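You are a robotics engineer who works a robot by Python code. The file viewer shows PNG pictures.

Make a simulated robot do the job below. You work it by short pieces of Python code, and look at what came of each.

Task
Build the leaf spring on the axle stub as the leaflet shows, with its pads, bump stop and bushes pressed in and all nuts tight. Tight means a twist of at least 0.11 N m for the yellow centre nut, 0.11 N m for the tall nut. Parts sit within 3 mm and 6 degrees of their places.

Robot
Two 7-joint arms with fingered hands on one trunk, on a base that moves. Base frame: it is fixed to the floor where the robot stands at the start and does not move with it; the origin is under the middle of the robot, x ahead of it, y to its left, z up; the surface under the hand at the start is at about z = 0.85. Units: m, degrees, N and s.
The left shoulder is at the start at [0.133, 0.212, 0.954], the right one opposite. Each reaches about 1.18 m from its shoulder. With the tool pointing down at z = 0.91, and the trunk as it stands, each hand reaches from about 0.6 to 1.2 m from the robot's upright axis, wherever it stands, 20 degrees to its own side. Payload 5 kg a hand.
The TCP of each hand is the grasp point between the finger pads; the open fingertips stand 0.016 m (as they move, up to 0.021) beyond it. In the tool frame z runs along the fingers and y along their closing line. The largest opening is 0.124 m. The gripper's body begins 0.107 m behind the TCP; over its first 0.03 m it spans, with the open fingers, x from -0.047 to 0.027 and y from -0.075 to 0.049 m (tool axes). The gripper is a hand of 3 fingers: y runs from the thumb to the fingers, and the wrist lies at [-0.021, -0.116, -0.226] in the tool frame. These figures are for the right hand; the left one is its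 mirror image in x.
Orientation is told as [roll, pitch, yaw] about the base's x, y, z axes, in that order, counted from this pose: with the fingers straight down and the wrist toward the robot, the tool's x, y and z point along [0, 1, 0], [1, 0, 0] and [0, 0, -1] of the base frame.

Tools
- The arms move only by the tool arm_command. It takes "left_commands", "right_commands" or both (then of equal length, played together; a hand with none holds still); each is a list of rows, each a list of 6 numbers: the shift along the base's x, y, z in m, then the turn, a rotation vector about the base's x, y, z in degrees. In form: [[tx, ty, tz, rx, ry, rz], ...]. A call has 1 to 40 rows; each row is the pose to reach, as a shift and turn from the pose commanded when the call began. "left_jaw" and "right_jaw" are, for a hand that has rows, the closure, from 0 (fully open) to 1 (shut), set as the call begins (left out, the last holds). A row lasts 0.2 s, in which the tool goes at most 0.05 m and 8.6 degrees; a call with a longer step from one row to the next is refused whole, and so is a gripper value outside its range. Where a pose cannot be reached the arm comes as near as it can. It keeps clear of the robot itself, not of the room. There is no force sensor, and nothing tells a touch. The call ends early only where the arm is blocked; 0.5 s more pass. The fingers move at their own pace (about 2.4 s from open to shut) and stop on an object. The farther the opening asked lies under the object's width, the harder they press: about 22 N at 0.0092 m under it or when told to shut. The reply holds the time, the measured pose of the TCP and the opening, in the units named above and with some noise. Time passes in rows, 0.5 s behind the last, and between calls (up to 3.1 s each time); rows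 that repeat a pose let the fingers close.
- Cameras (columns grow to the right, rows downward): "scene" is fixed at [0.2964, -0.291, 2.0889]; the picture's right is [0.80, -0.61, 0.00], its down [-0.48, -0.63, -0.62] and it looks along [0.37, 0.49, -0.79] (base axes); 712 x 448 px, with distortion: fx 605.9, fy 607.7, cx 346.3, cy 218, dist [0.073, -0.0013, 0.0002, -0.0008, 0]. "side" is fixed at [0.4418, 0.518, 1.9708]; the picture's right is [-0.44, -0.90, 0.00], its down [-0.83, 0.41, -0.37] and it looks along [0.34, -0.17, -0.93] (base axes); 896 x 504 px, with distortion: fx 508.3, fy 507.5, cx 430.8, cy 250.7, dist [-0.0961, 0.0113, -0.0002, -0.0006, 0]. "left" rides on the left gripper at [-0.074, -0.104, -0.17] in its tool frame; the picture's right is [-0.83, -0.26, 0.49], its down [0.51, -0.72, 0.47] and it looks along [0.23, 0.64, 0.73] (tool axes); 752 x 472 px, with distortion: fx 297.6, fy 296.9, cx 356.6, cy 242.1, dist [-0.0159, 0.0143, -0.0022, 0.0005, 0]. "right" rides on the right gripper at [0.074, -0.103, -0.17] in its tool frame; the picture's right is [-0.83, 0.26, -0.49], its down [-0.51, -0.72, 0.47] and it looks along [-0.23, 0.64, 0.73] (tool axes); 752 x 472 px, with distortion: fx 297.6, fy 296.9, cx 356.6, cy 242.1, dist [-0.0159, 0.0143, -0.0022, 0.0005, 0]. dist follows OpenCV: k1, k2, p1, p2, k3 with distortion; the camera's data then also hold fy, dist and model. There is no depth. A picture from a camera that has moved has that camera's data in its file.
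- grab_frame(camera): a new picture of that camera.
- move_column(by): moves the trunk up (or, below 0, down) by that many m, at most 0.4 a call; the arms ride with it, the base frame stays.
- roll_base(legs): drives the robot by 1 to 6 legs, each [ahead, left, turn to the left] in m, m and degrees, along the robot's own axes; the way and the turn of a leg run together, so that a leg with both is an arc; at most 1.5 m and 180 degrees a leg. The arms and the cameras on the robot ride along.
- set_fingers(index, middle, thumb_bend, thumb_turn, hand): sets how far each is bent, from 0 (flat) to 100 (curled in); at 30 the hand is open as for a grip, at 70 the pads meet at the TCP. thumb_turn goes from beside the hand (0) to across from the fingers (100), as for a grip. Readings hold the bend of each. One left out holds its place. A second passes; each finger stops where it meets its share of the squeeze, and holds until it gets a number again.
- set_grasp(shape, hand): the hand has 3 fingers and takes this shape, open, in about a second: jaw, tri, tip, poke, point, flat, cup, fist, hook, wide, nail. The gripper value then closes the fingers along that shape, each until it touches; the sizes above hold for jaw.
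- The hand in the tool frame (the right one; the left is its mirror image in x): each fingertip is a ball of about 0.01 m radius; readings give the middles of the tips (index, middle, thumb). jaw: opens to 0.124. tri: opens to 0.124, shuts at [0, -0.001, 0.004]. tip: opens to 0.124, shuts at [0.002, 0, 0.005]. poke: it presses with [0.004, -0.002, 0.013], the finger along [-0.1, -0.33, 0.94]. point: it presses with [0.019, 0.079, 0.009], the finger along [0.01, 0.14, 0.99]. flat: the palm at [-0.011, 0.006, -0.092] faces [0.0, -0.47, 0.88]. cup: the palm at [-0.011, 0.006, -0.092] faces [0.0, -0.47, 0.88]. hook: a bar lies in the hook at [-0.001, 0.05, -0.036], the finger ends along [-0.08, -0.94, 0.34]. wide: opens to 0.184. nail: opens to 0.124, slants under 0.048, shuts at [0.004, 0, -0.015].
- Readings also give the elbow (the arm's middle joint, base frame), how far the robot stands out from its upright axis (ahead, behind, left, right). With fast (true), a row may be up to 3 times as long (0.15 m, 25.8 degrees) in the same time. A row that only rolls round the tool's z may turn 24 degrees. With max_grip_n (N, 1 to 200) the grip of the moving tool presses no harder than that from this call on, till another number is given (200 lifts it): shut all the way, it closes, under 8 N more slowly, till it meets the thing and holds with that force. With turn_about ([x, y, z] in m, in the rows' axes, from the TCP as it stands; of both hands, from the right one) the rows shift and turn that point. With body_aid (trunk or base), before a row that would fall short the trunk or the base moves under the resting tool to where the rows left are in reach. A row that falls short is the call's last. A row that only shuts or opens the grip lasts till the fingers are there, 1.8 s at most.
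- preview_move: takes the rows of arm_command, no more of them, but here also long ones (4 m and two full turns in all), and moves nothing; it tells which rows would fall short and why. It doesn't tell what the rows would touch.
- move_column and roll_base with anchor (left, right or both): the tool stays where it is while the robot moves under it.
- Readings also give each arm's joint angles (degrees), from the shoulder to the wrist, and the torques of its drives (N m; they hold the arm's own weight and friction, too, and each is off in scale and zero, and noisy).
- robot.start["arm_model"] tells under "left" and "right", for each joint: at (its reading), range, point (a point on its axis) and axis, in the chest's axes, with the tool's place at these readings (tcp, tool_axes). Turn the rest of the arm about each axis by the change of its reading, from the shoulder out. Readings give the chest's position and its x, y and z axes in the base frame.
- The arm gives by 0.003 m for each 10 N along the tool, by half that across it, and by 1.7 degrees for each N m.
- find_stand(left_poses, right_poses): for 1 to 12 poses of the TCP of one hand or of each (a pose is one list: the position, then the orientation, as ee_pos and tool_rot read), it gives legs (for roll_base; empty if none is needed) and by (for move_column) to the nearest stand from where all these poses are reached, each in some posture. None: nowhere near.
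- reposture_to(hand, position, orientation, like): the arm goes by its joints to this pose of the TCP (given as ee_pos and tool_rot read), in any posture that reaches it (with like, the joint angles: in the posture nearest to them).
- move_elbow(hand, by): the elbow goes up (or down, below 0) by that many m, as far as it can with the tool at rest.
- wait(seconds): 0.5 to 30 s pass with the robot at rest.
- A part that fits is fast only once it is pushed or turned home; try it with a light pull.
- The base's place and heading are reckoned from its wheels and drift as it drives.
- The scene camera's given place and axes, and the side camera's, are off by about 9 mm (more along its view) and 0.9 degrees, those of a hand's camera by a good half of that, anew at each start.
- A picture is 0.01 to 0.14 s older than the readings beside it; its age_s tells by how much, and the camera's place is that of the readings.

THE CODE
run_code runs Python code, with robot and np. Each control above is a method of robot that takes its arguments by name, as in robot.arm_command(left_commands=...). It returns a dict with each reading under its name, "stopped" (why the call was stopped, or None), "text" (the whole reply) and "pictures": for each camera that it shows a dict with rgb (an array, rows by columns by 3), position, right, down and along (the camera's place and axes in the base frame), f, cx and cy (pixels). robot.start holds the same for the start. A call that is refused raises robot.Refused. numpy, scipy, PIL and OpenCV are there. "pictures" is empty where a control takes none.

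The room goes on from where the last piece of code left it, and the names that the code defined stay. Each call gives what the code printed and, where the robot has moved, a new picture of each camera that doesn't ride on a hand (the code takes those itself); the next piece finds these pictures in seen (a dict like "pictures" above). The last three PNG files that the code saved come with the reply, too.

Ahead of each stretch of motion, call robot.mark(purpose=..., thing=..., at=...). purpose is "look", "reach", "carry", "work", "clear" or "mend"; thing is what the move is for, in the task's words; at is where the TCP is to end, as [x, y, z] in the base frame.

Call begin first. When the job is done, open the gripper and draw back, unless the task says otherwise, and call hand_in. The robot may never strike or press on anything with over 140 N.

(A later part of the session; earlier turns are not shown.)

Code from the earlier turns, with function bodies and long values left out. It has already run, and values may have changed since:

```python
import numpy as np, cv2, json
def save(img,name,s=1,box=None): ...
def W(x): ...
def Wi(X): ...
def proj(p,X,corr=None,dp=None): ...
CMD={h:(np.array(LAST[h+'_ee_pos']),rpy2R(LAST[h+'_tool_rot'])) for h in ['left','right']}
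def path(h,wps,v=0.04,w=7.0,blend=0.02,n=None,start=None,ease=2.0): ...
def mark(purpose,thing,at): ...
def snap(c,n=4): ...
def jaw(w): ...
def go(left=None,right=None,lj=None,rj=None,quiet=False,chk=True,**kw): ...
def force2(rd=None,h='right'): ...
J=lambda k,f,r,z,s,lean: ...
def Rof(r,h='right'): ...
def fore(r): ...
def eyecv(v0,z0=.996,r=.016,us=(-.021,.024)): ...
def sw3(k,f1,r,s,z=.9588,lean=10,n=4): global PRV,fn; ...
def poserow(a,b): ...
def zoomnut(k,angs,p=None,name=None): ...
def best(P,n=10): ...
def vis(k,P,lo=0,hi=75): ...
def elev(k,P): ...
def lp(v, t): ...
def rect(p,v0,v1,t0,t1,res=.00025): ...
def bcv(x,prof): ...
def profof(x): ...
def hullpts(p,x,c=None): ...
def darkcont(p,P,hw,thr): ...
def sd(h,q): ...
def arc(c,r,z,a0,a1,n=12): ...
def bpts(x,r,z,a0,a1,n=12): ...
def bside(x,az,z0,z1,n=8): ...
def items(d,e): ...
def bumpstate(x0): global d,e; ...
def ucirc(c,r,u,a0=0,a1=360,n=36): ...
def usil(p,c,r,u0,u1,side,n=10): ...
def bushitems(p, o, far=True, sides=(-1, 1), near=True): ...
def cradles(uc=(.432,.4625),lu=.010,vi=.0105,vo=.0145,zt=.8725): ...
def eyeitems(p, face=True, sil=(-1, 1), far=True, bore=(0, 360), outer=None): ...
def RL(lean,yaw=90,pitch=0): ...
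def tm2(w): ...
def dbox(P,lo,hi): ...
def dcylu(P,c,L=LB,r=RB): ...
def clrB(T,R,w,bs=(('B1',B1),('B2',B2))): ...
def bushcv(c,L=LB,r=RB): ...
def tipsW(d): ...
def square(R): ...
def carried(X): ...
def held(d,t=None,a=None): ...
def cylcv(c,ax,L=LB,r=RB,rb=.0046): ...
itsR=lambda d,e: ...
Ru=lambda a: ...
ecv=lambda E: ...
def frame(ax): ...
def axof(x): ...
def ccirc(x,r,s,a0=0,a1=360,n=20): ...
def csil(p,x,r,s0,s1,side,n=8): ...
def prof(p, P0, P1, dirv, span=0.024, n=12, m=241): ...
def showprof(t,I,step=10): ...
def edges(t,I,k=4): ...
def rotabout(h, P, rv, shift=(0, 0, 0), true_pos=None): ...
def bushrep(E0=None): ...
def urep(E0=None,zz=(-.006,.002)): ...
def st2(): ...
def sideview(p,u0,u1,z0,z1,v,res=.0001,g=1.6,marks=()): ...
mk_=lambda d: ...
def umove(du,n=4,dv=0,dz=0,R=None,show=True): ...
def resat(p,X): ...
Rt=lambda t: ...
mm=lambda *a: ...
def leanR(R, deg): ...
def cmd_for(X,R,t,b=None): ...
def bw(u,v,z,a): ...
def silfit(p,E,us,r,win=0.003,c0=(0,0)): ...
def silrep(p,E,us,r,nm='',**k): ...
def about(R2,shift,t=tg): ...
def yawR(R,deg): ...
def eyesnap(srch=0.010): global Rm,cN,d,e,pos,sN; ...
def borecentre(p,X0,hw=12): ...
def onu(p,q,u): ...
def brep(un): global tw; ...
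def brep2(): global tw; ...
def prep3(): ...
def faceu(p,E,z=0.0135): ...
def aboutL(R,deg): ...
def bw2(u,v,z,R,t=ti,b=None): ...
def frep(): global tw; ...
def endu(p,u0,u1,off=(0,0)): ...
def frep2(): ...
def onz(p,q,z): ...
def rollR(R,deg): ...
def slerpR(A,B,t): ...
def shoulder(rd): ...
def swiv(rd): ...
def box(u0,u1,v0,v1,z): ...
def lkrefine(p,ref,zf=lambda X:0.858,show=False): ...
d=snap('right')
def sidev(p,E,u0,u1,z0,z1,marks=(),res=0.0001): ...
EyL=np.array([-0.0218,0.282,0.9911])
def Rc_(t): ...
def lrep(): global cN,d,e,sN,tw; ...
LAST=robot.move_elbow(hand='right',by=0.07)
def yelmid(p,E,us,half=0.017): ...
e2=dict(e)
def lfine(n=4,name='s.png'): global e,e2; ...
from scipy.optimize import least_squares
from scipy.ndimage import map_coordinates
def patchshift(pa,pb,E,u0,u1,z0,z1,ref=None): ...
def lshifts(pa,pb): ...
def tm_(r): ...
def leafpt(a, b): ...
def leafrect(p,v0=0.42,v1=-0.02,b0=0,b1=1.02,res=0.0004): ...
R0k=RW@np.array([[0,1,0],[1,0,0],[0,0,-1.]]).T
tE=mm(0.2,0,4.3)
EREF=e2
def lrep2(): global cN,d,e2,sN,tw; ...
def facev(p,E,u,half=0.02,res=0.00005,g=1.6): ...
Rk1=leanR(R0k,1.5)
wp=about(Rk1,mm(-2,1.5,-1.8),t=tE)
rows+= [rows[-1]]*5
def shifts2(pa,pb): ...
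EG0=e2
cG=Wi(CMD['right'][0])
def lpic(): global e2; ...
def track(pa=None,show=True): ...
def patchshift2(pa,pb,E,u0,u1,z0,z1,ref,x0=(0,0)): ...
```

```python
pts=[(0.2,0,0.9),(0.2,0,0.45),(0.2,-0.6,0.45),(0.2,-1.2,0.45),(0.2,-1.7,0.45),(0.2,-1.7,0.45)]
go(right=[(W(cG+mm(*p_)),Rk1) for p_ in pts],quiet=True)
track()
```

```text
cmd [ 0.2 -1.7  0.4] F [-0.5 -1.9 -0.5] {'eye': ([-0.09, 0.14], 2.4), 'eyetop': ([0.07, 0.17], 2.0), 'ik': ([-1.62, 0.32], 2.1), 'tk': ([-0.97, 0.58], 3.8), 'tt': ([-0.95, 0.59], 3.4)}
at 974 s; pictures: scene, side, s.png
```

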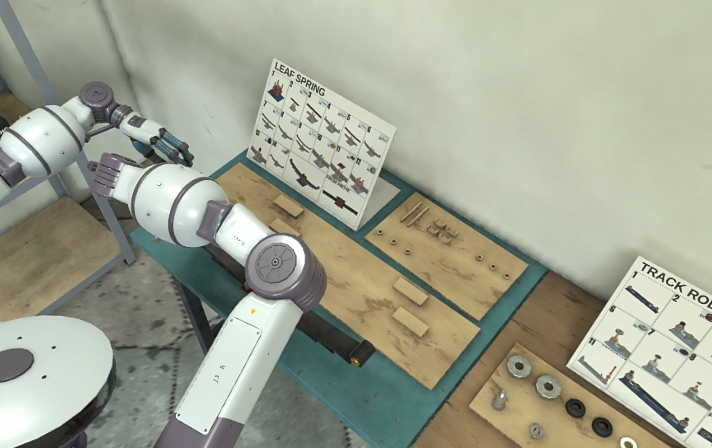

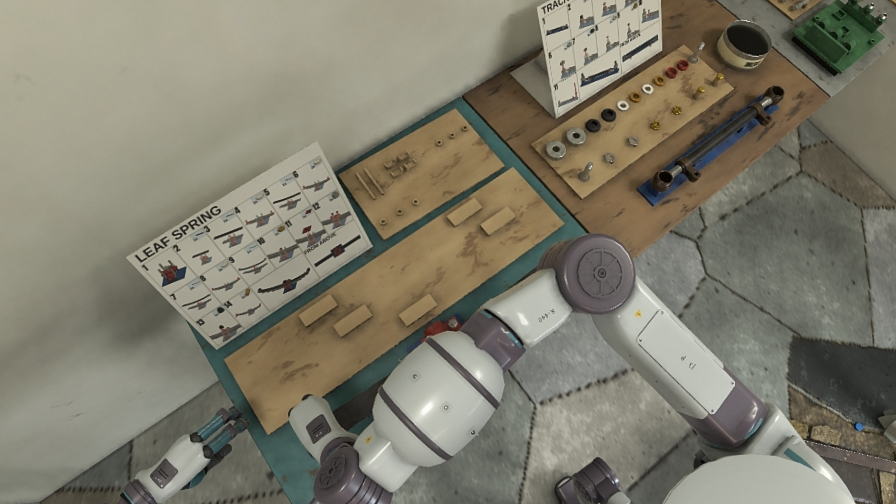

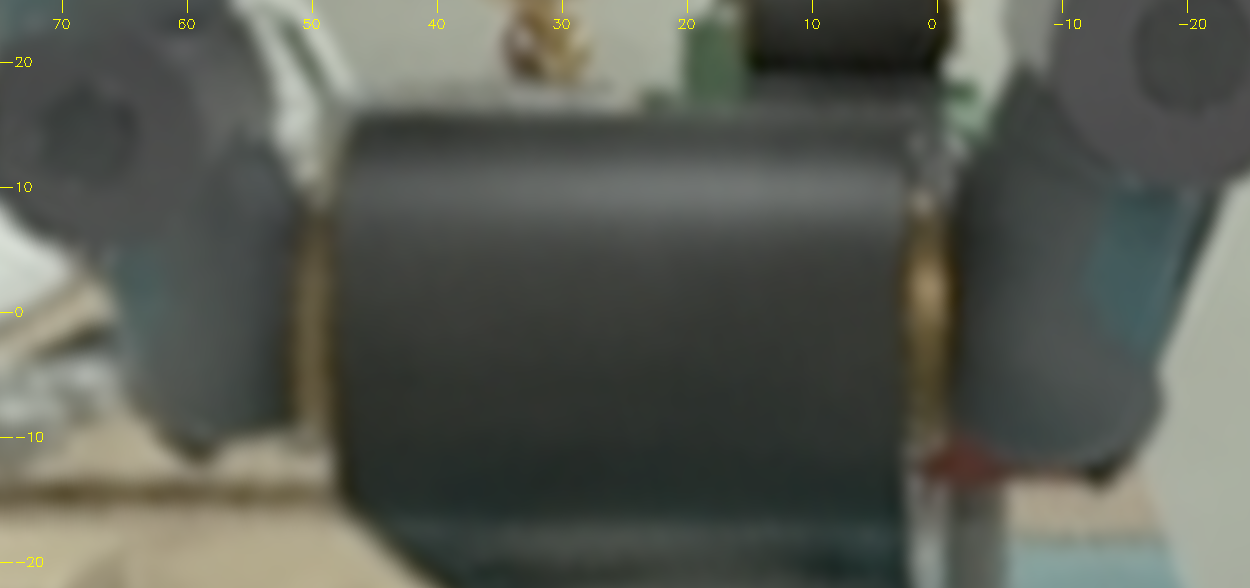

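```python
pts=[(0.2,-1.0,0.7),(0.3,-0.5,0.8),(0.6,-0.5,0.8),(0.9,-0.5,0.8)]
go(right=[(W(cG+mm(*p_)),Rk1) for p_ in pts],quiet=True)
track()
```

```text
cmd [ 0.9 -0.5  0.8] F [ 0.2  1.  -0. ] {'eye': ([0.17, -0.01], 1.4), 'eyetop': ([0.03, -0.03], 1.9), 'ik': ([0.59, 0.54], 1.8), 'tk': ([0.5, 0.59], 2.8), 'tt': ([0.29, 0.3], 2.8)}
at 975 s; pictures: scene, side, s.png
```

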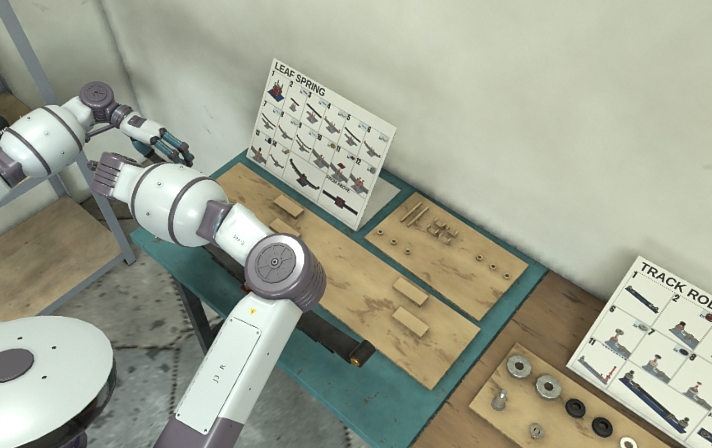

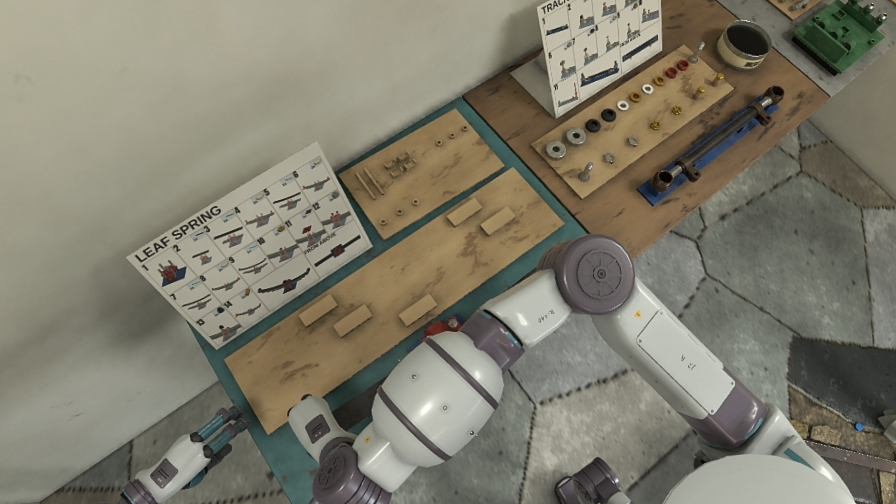

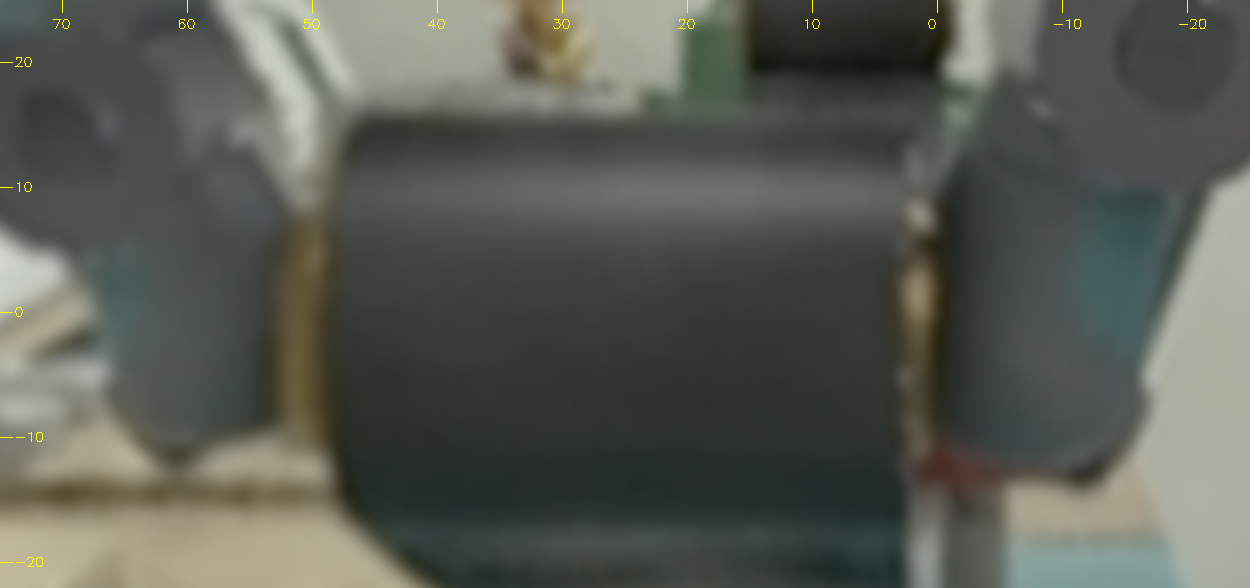

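```python
pts=[(0.0,-0.6,0.8)]*5
go(right=[(W(cG+mm(*p_)),Rk1) for p_ in pts],rj=1.0,max_grip_n=200,quiet=True)
ft=np.array(LAST['right_fingertips']); print(np.round(ft[[0,2]]*1000,1).tolist(),LAST['right_gripper_width'])
track()
```

```text
[[0.5, 28.8, 4.6], [-0.3, -31.2, 3.8]] 0.0407
cmd [ 0.  -0.6  0.8] F [-0.1  2.7 -1.1] {'eye': ([0.41, 0.0], 2.4), 'eyetop': ([0.03, -0.22], 3.9), 'ik': ([0.0, 0.0], 3.8), 'tk': ([0.0, 0.0], 4.5), 'tt': ([0.0, 0.0], 27.8)}
at 976 s; pictures: scene, side, s.png
```

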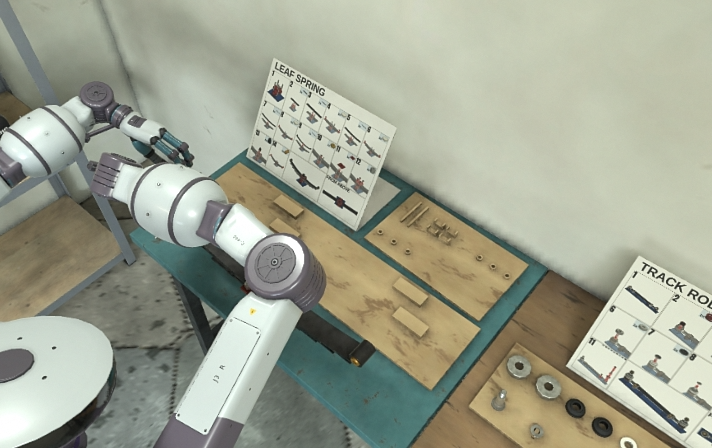

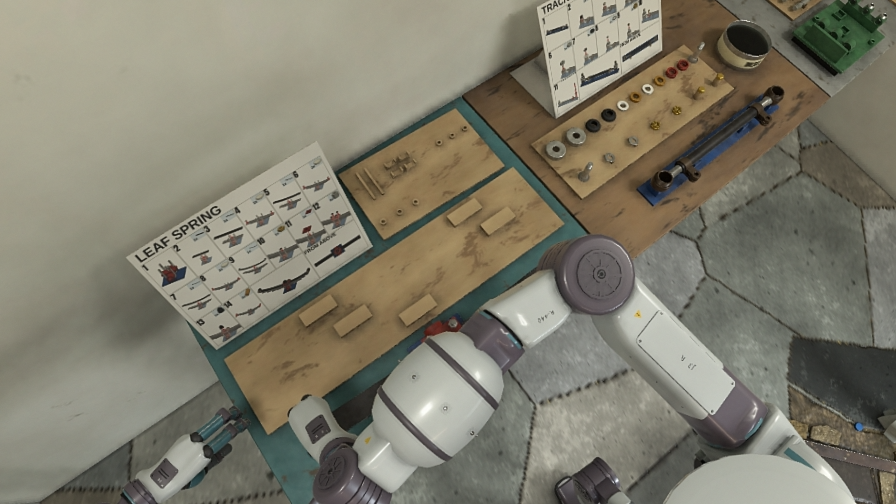

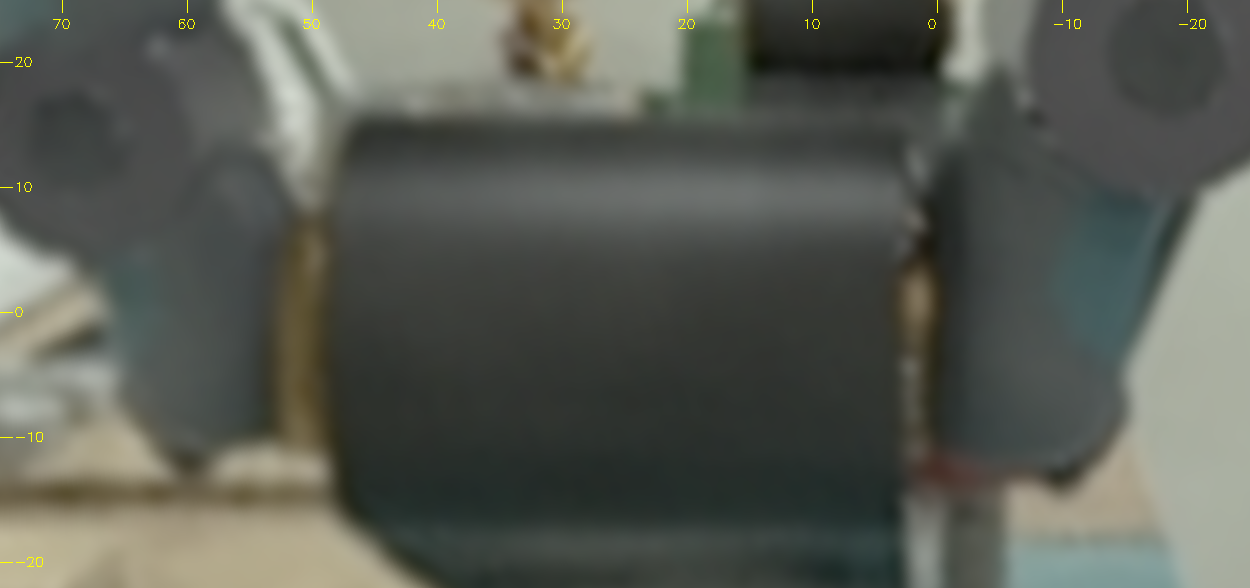

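```python
EG1=e2; cG0=cG.copy(); cG=Wi(CMD['right'][0]); EG0_=EG0; EG0=EG1
pts=[(0,-0.9,0.3),(-0.7,-0.9,0.3),(-1.4,-0.9,0.3),(-2.1,-0.9,0.3),(-2.8,-0.9,0.3),(-3.5,-0.9,0.3)]
go(right=[(W(cG+mm(*p_)),Rk1) for p_ in pts],quiet=True)
track()
```

```text
cmd [-3.5 -0.9  0.3] F [-0.9 -0.5 -0.2] {'eye': ([-0.37, 0.15], 2.9), 'eyetop': ([0.13, 0.27], 5.2), 'ik': ([-4.23, -0.12], 2.1), 'tk': ([-4.56, 0.62], 2.1), 'tt': ([-4.26, 0.49], 5.6)}
at 978 s; pictures: scene, side, s.png
```

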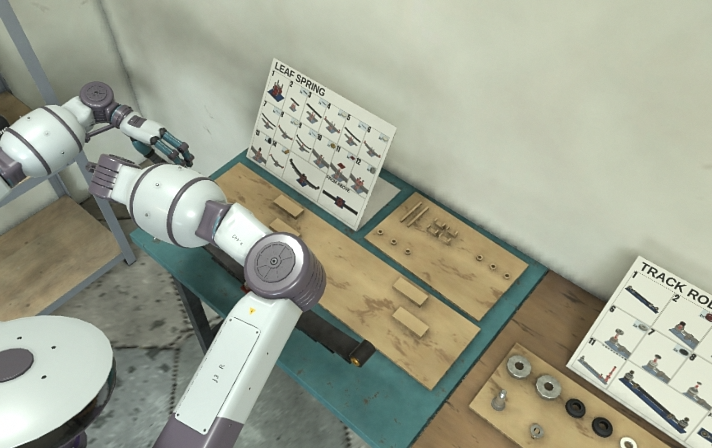

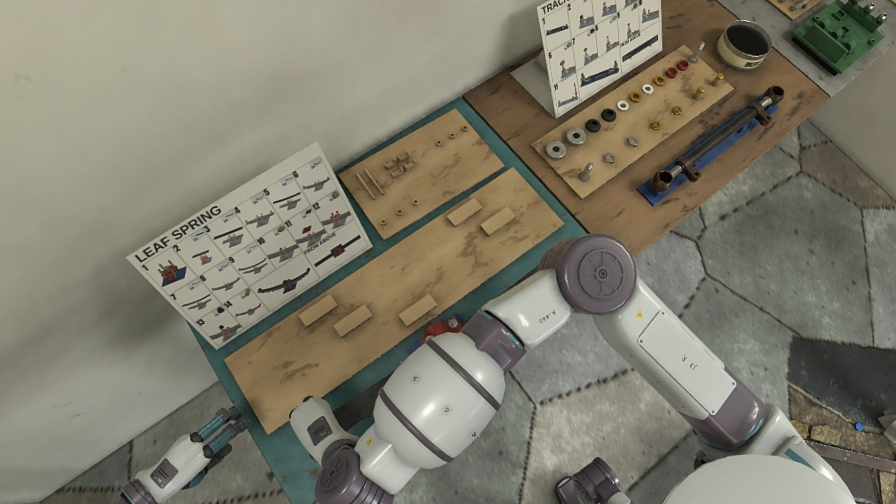

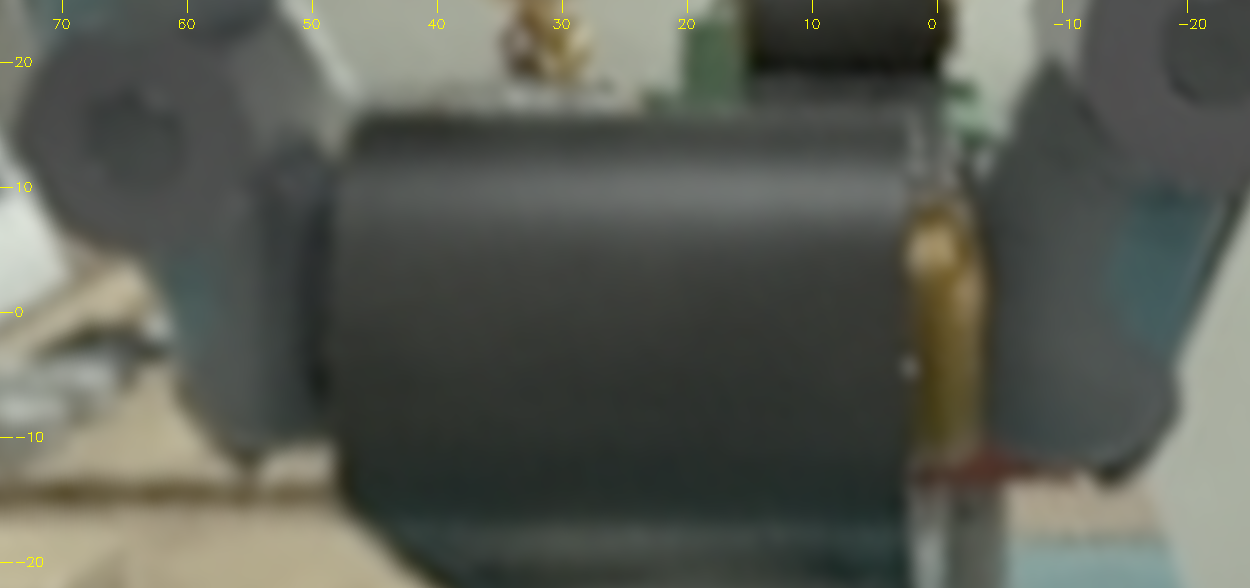

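```python
pts=[(-3.5,0.8,0.3),(-3.5,2.5,0.3),(-3.3,4.0,0.3),(-2.5,4.6,0.3),(-1.5,4.6,0.3)]
go(right=[(W(cG+mm(*p_)),Rk1) for p_ in pts],quiet=True)
ft=np.array(LAST['right_fingertips']); print(np.round(ft[[0,2]]*1000,1).tolist(),LAST['right_gripper_width'])
track()
```

```text
[[0.5, 28.8, 4.6], [-0.7, -32.3, 3.5]] 0.0409
cmd [-1.5  4.6  0.3] F [ 3.4 12.  -2.1] {'eye': ([0.7, -0.78], 3.8), 'eyetop': ([0.05, -0.89], 3.5), 'ik': ([-1.72, -0.89], 1.8), 'tk': ([-2.24, -0.52], 2.0), 'tt': ([-2.34, -0.51], 4.7)}
at 979 s; pictures: scene, side, s.png
```

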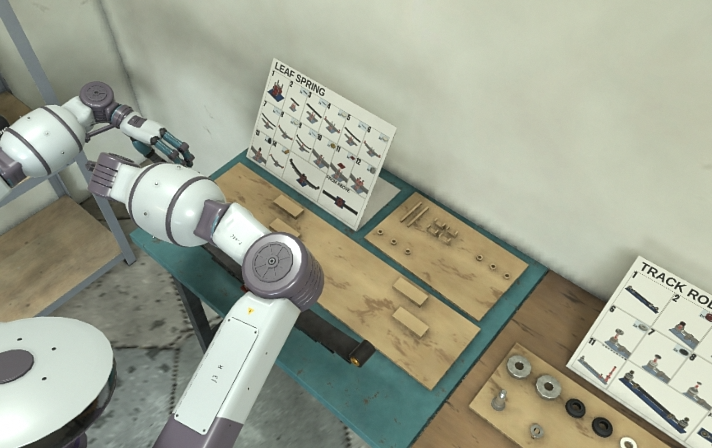

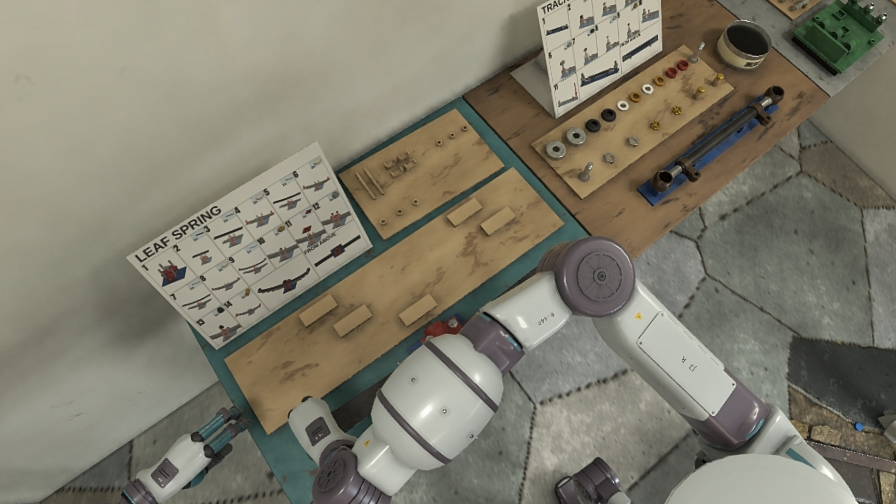

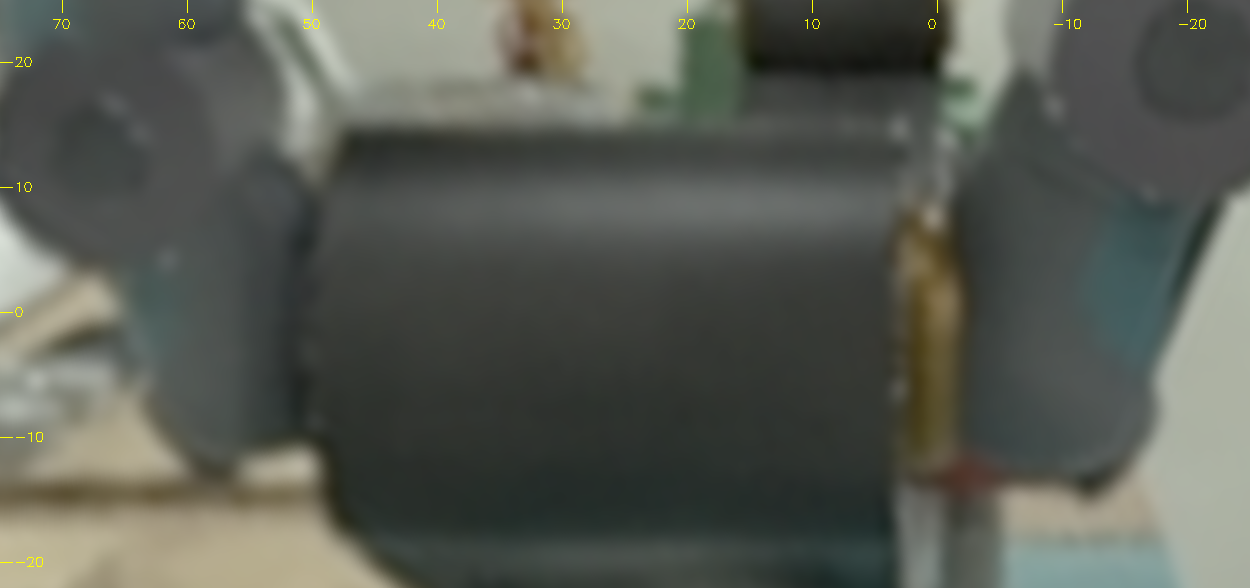

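```python
pts=[(-0.7,4.8,0.3),(0.1,5.0,0.3),(0.9,5.2,0.3),(1.6,5.2,0.3),(2.2,5.2,0.3)]
go(right=[(W(cG+mm(*p_)),Rk1) for p_ in pts],quiet=True)
ft=np.array(LAST['right_fingertips']); print(np.round(ft[[0,2]]*1000,1).tolist(),LAST['right_gripper_width'])
track()
```

```text
[[1.2, 27.8, 4.8], [-0.7, -32.9, 2.4]] 0.0384
cmd [2.2 5.2 0.3] F [ 3.3 12.4 -2.3] {'eye': ([0.69, -0.84], 3.7), 'eyetop': ([-0.07, -0.85], 3.3), 'ik': ([-0.25, -0.71], 1.8), 'tk': ([0.04, 0.01], 1.7), 'tt': ([-0.46, -0.3], 2.9)}
at 981 s; pictures: scene, side, s.png
```

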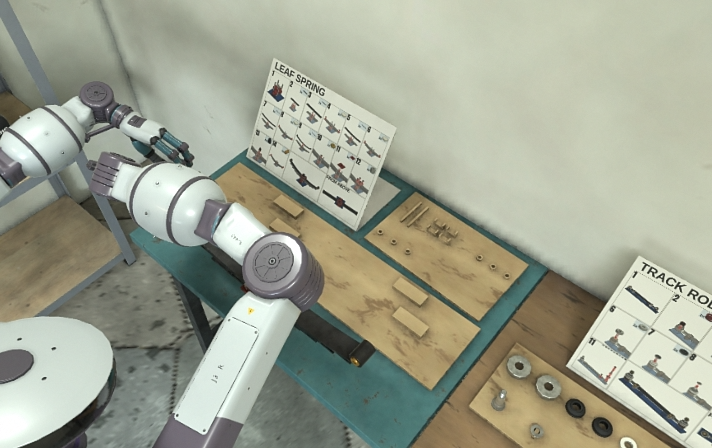

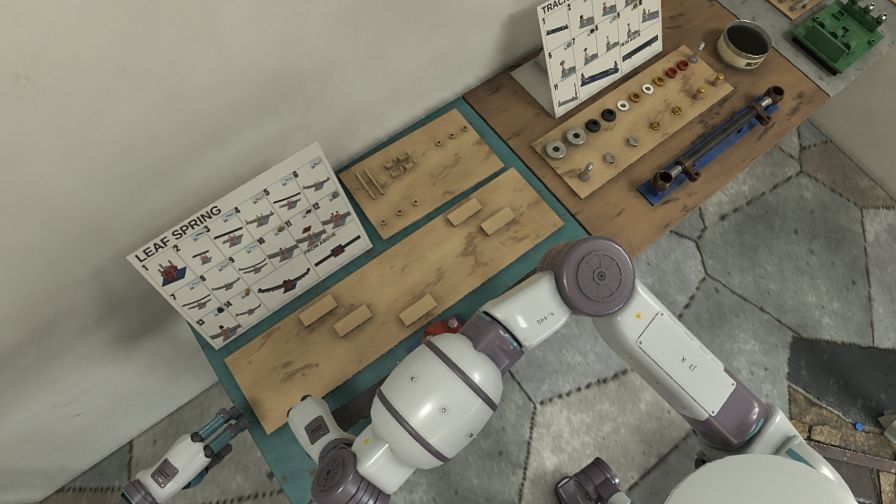

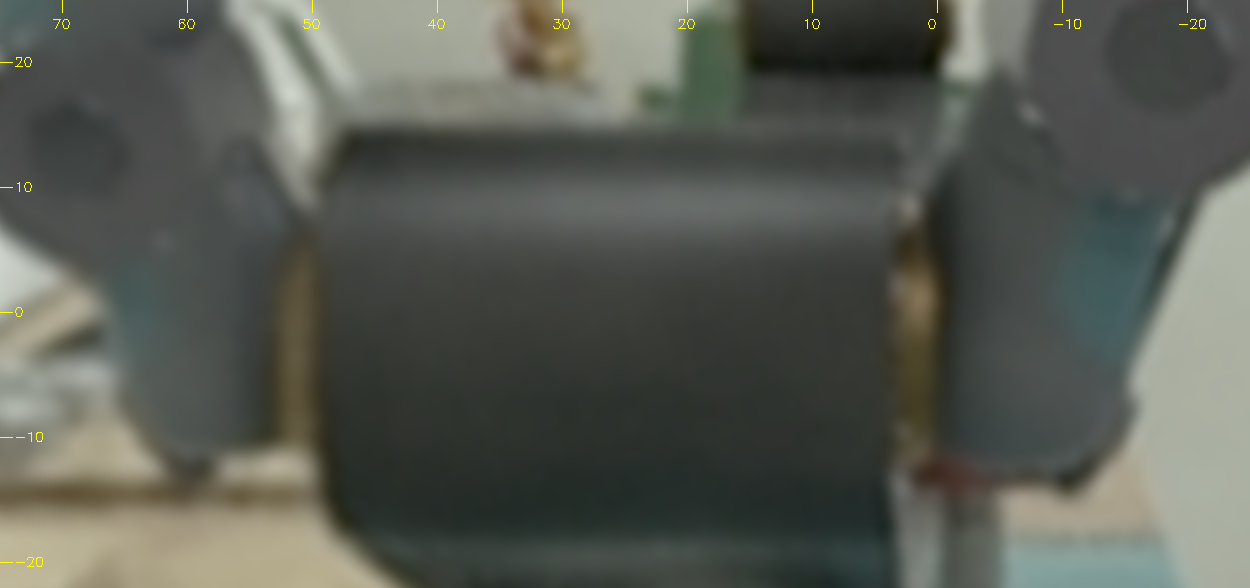

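```python
pts=[(2.2,7,0.3),(2.2,9,0.3),(2.6,10.8,0.3),(3.4,11.2,0.3),(4.2,11.2,0.3),(4.8,11.2,0.3)]
go(right=[(W(cG+mm(*p_)),Rk1) for p_ in pts],quiet=True)
ft=np.array(LAST['right_fingertips']); print(np.round(ft[[0,2]]*1000,1).tolist(),LAST['right_gripper_width'])
track()
```

```text
[[1.2, 27.8, 4.8], [-5.7, -34.5, 3.9]] 0.0392
cmd [ 4.8 11.2  0.3] F [ 3.4 11.8  1.6] {'eye': ([0.8, -0.8], 3.2), 'eyetop': ([-0.28, -1.21], 4.1), 'ik': ([3.77, -1.06], 2.0), 'tk': ([1.42, 0.05], 2.9), 'tt': ([0.28, -0.03], 3.1)}
at 982 s; pictures: scene, side, s.png
```

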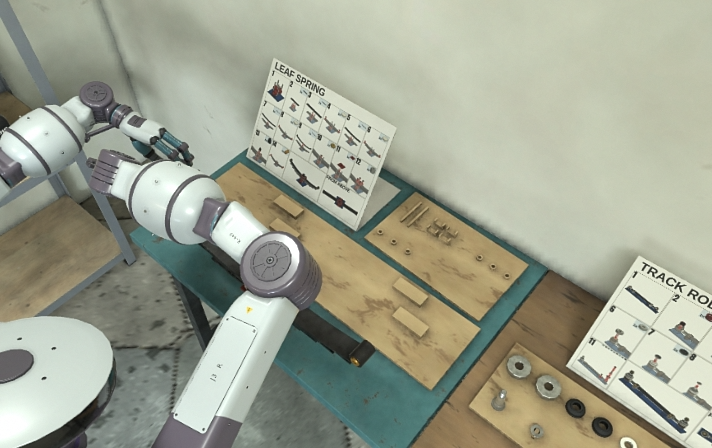

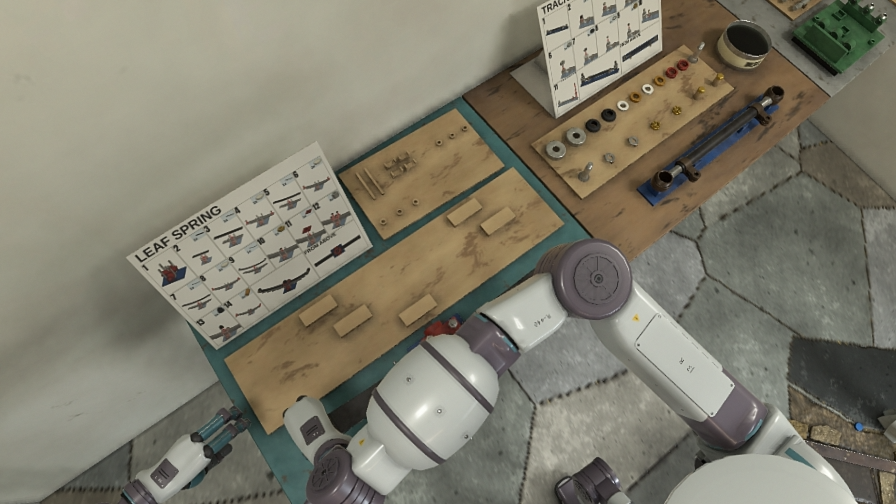

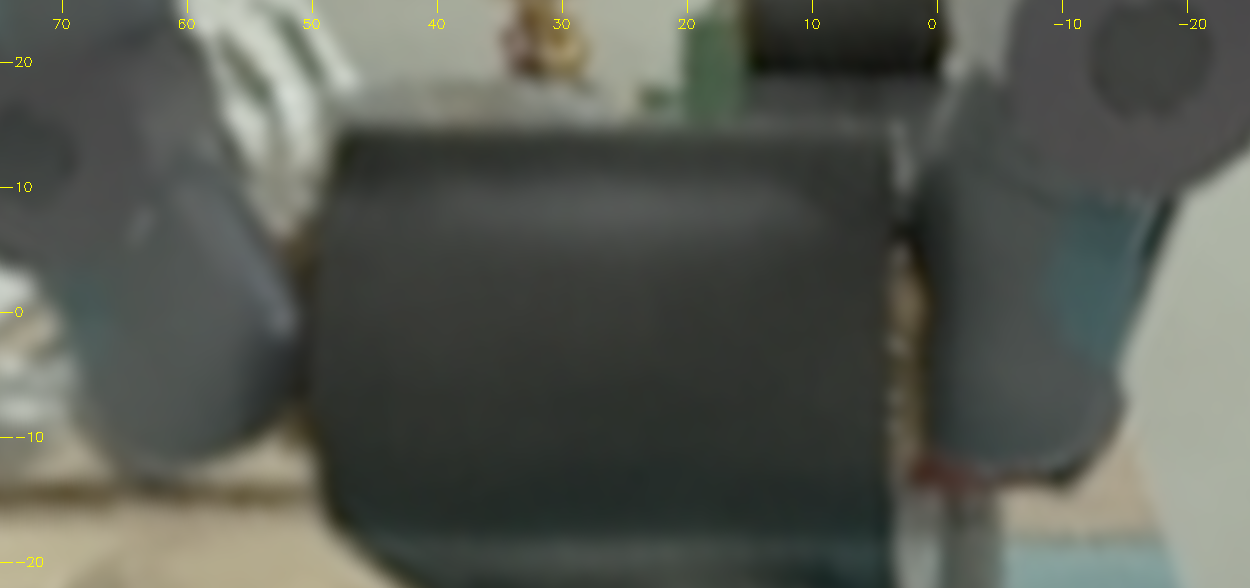

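```python
mark('mend','left bush',cG+mm(2,0,0.3))
pts=[(4.0,9,0.3),(3.4,7,0.3)]
go(right=[(W(cG+mm(*p_)),Rk1) for p_ in pts],quiet=True)
print(force2())
pts=[(3.4,7,0.3)]*3+[(2.5,4,0.3),(1.5,1,0.3),(1.0,0,0.3)]
go(right=[(W(cG+mm(*p_)),Rk1) for p_ in pts],rj=jaw(.060),quiet=True)
lrep2(); shifts2(EREF,e2)
```

```text
[ 1.4  6.7 -1.3]
tipdist 80.3 F [-1.2 -0.9  1.6] [[-0.2, 39.2, 5.1], [-0.1, -41.1, 3.3]]
Traceback (most recent call last):
  File "code639", line 8, in <module>
    lrep2(); shifts2(EREF,e2)
    ~~~~~^^
  File "code627", line 10, in lrep2
    d=snap('right'); pos0=np.array(d['position']); refine(d,RREF+LREF,srch=0.012)
                                                   ~~~~~~^^^^^^^^^^^^^^^^^^^^^^^^
  File "code162", line 9, in refine
    q=track(p,ref,Y,sz,srch)
TypeError: track() takes from 0 to 2 positional arguments but 5 were given
at 985 s; pictures: scene, side
```

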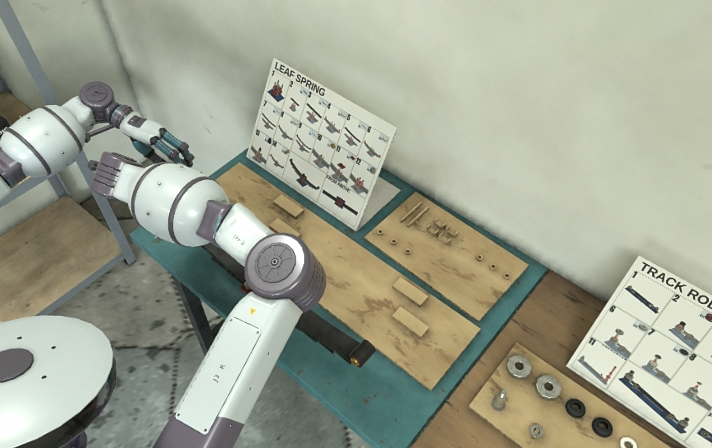

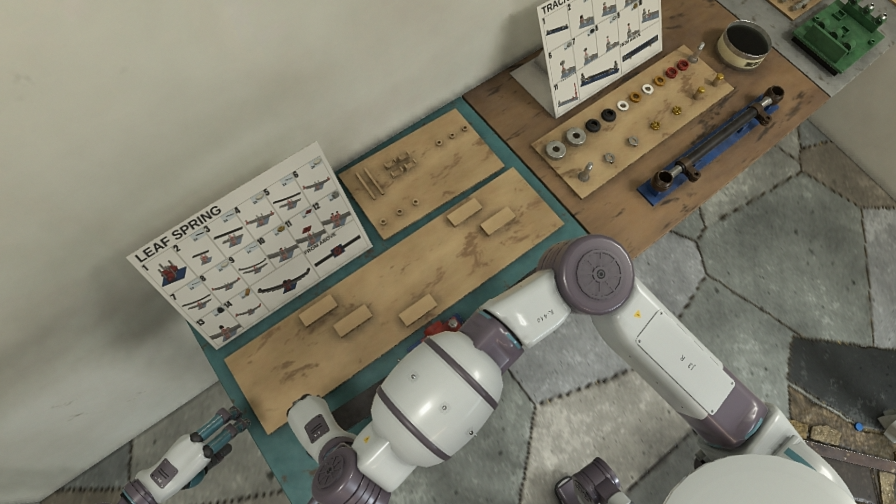

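```python
import linecache,re
gtrack=track
srcs={k:''.join(v[2]) for k,v in linecache.cache.items() if k.startswith('code') and len(v)>2}
hits=[k for k,s in srcs.items() if re.search(r'def track\(p',s) and 'def track(pa' not in s]; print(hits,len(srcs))
import ast
k=sorted(hits,key=lambda s:int(s[4:]))[-1]
for n_ in ast.parse(srcs[k]).body:
    if isinstance(n_,ast.FunctionDef) and n_.name=='track':
        code_=ast.get_source_segment(srcs[k],n_); exec(code_,globals()); print(code_[:200])
lrep2(); shifts2(EREF,e2)
```

```text
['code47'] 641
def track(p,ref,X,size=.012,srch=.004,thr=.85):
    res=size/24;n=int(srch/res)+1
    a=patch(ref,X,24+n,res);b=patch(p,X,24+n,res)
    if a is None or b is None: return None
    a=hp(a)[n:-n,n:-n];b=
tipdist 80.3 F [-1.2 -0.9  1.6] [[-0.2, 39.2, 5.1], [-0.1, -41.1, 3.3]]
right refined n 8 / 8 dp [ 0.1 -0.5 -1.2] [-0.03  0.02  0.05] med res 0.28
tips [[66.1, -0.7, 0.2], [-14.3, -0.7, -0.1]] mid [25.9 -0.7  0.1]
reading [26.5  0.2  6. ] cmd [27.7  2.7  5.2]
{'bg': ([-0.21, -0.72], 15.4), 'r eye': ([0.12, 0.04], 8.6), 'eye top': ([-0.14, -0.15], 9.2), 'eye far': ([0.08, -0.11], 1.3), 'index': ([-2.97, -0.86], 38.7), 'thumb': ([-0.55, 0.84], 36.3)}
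at 985 s; pictures: s.png, a.png
```

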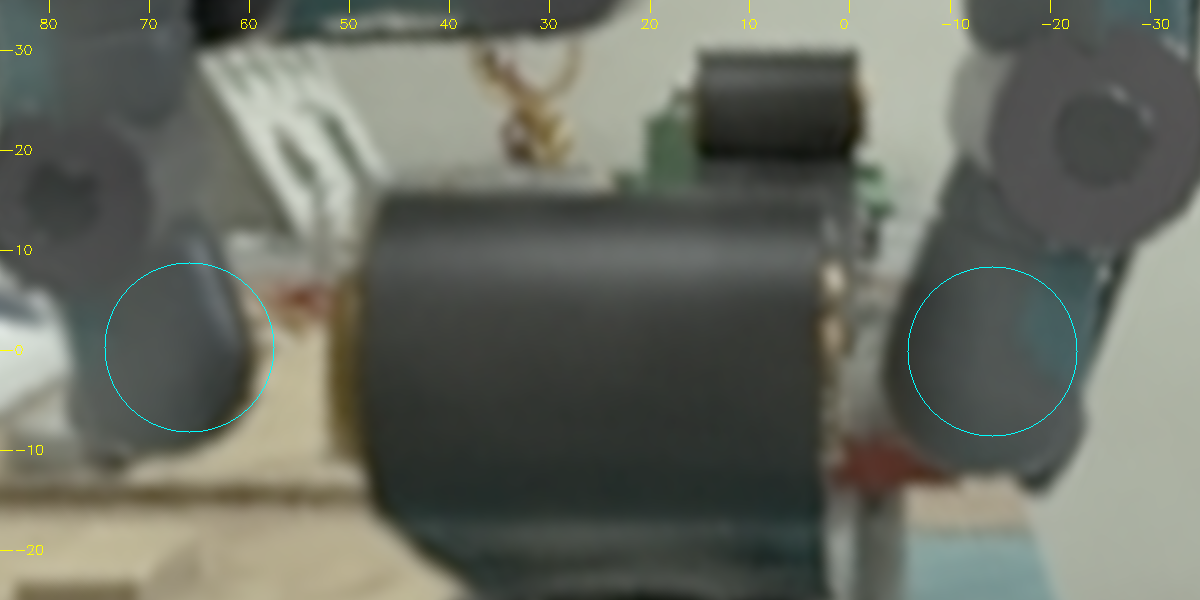

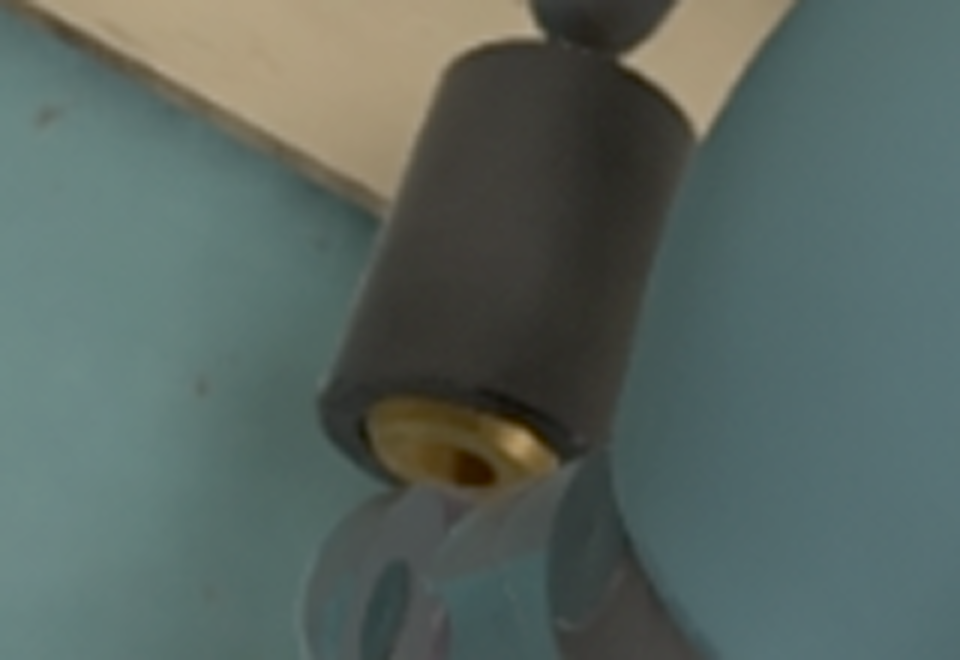

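```python
mark('work','left bush',cG+mm(-1.8,-0.7,-0.9))
pts=[(-0.5,-0.5,-0.5)]+[(-1.8,-0.7,-0.9)]*6
go(right=[(W(cG+mm(*p_)),Rk1) for p_ in pts],rj=1.0,quiet=True)
ft=np.array(LAST['right_fingertips']); print(np.round(ft[[0,2]]*1000,1).tolist(),LAST['right_gripper_width'])
gtrack()
```

```text
[[0.8, 28.5, 5.1], [-0.1, -33.4, 2.9]] 0.042
cmd [-1.8 -0.7 -0.9] F [-0.2  1.9 -0.7] {'eye': ([-0.36, 0.04], 2.2), 'eyetop': ([0.05, 0.14], 3.9), 'ik': ([-2.4, 0.16], 1.9), 'tk': ([-3.01, 0.2], 2.6), 'tt': ([-3.05, 0.35], 5.1)}
at 987 s; pictures: scene, side, s.png
```

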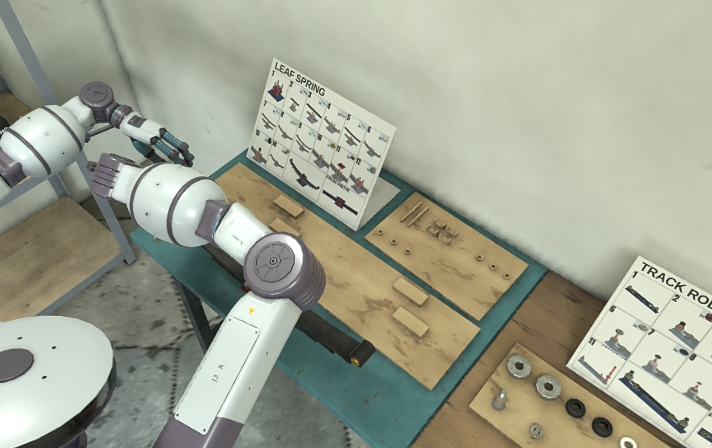

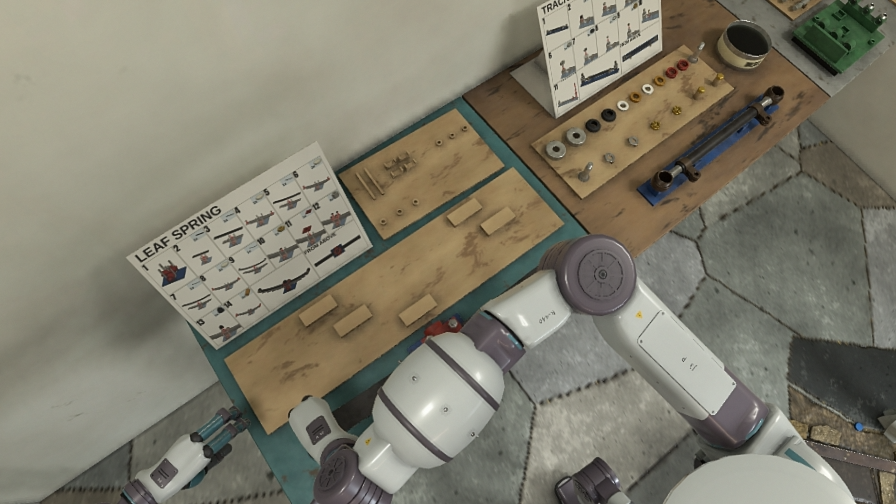

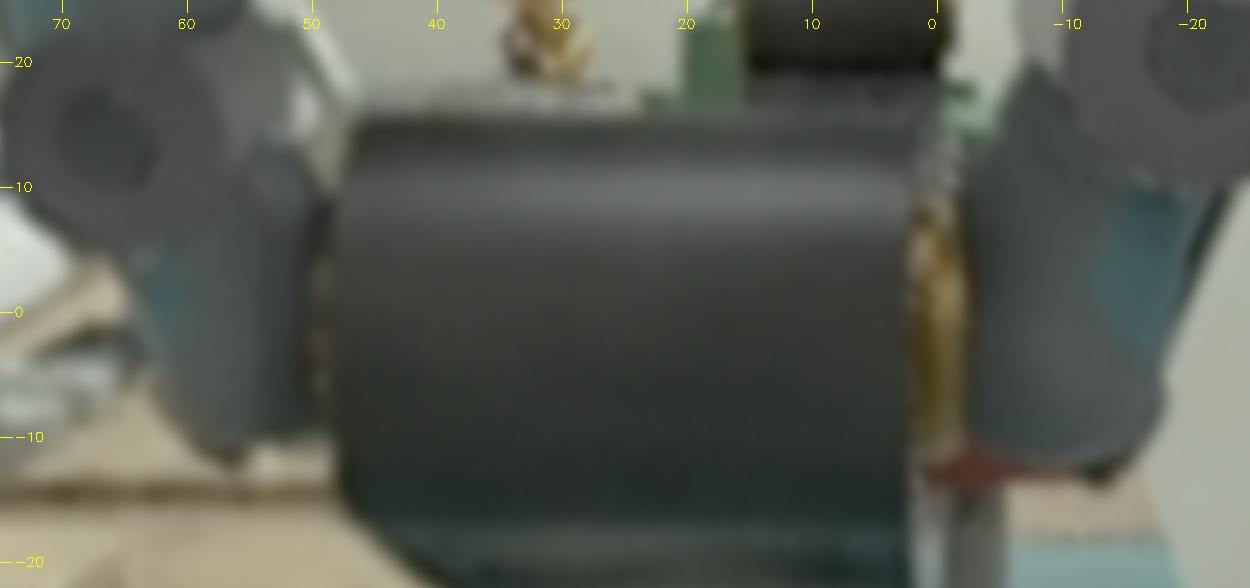

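```python
pts=[(-1.8,-1.2,-3),(-1.8,-1.2,-6),(-1.5,-1.2,-9),(-0.8,-1.2,-11),(0.2,-1.2,-11.5)]
go(right=[(W(cG+mm(*p_)),Rk1) for p_ in pts],quiet=True)
ft=np.array(LAST['right_fingertips']); print(np.round(ft[[0,2]]*1000,1).tolist(),LAST['right_gripper_width'])
gtrack()
```

```text
[[0.8, 28.5, 5.1], [-0.1, -33.4, 2.9]] 0.0423
cmd [  0.2  -1.2 -11.5] F [  0.9  -0.1 -20. ] {'eye': ([0.72, -1.19], 4.3), 'eyetop': ([-0.18, -1.01], 3.7), 'ik': ([-1.33, -2.16], 2.2), 'tk': ([-1.85, -2.09], 2.1), 'tt': ([-1.64, -2.02], 3.9)}
at 988 s; pictures: scene, side, s.png
```

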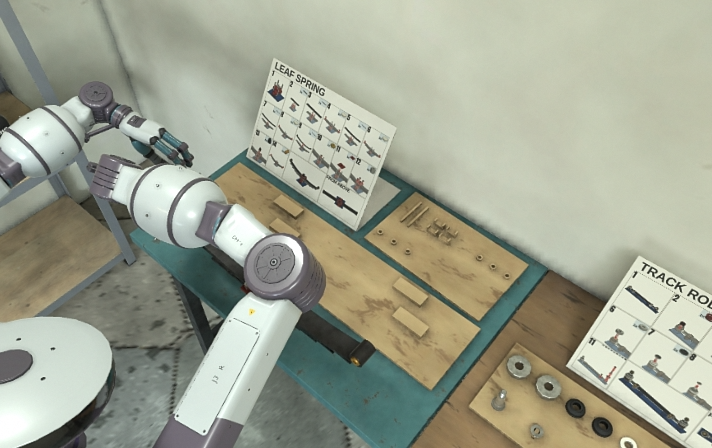

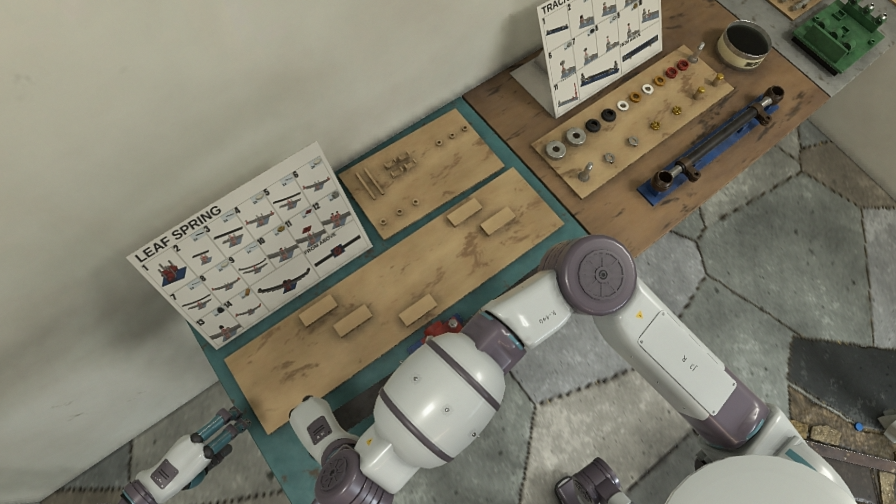

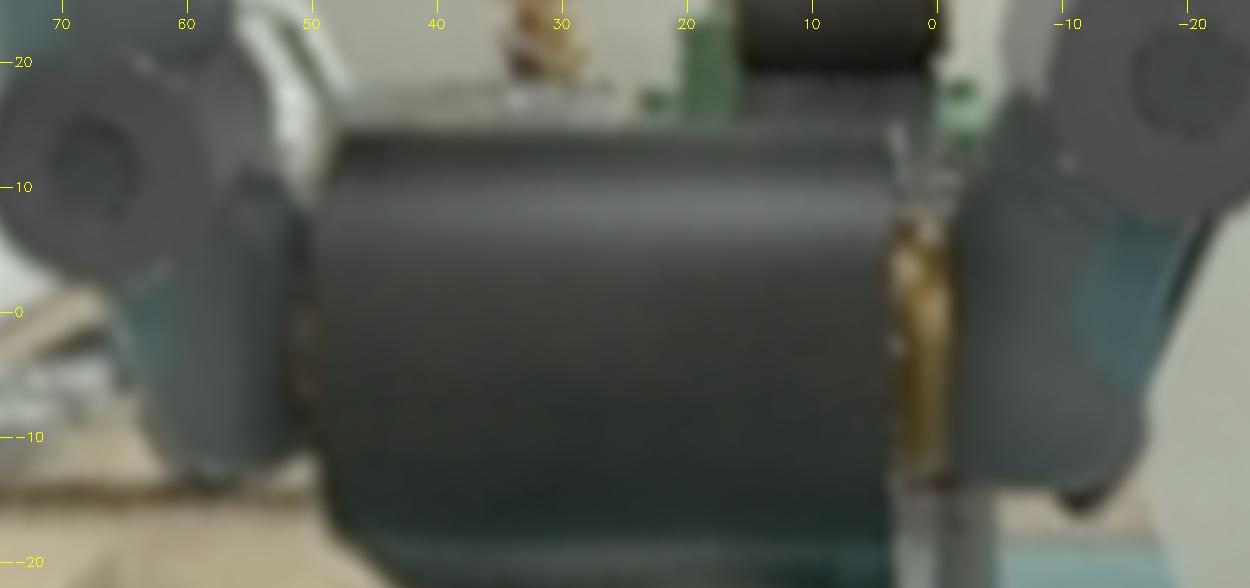

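```python
pts=[(1.2,-1.2,-13),(2.2,-1.2,-14.5),(3.2,-1.2,-15.5),(4.2,-1.2,-15.5),(5.0,-1.2,-15.5)]
go(right=[(W(cG+mm(*p_)),Rk1) for p_ in pts],quiet=True)
ft=np.array(LAST['right_fingertips']); print(np.round(ft[[0,2]]*1000,1).tolist(),LAST['right_gripper_width'])
gtrack()
```

```text
[[1.2, 25.7, 3.8], [-0.3, -35.0, 3.4]] 0.0435
cmd [  5.   -1.2 -15.5] F [  6.9   0.1 -27.5] {'eye': ([2.99, -2.13], 5.7), 'eyetop': ([1.32, -2.16], 4.9), 'ik': ([2.07, -4.12], 2.2), 'tk': ([1.42, -3.58], 2.9), 'tt': ([9.59, -6.03], 36.0)}
at 989 s; pictures: scene, side, s.png
```

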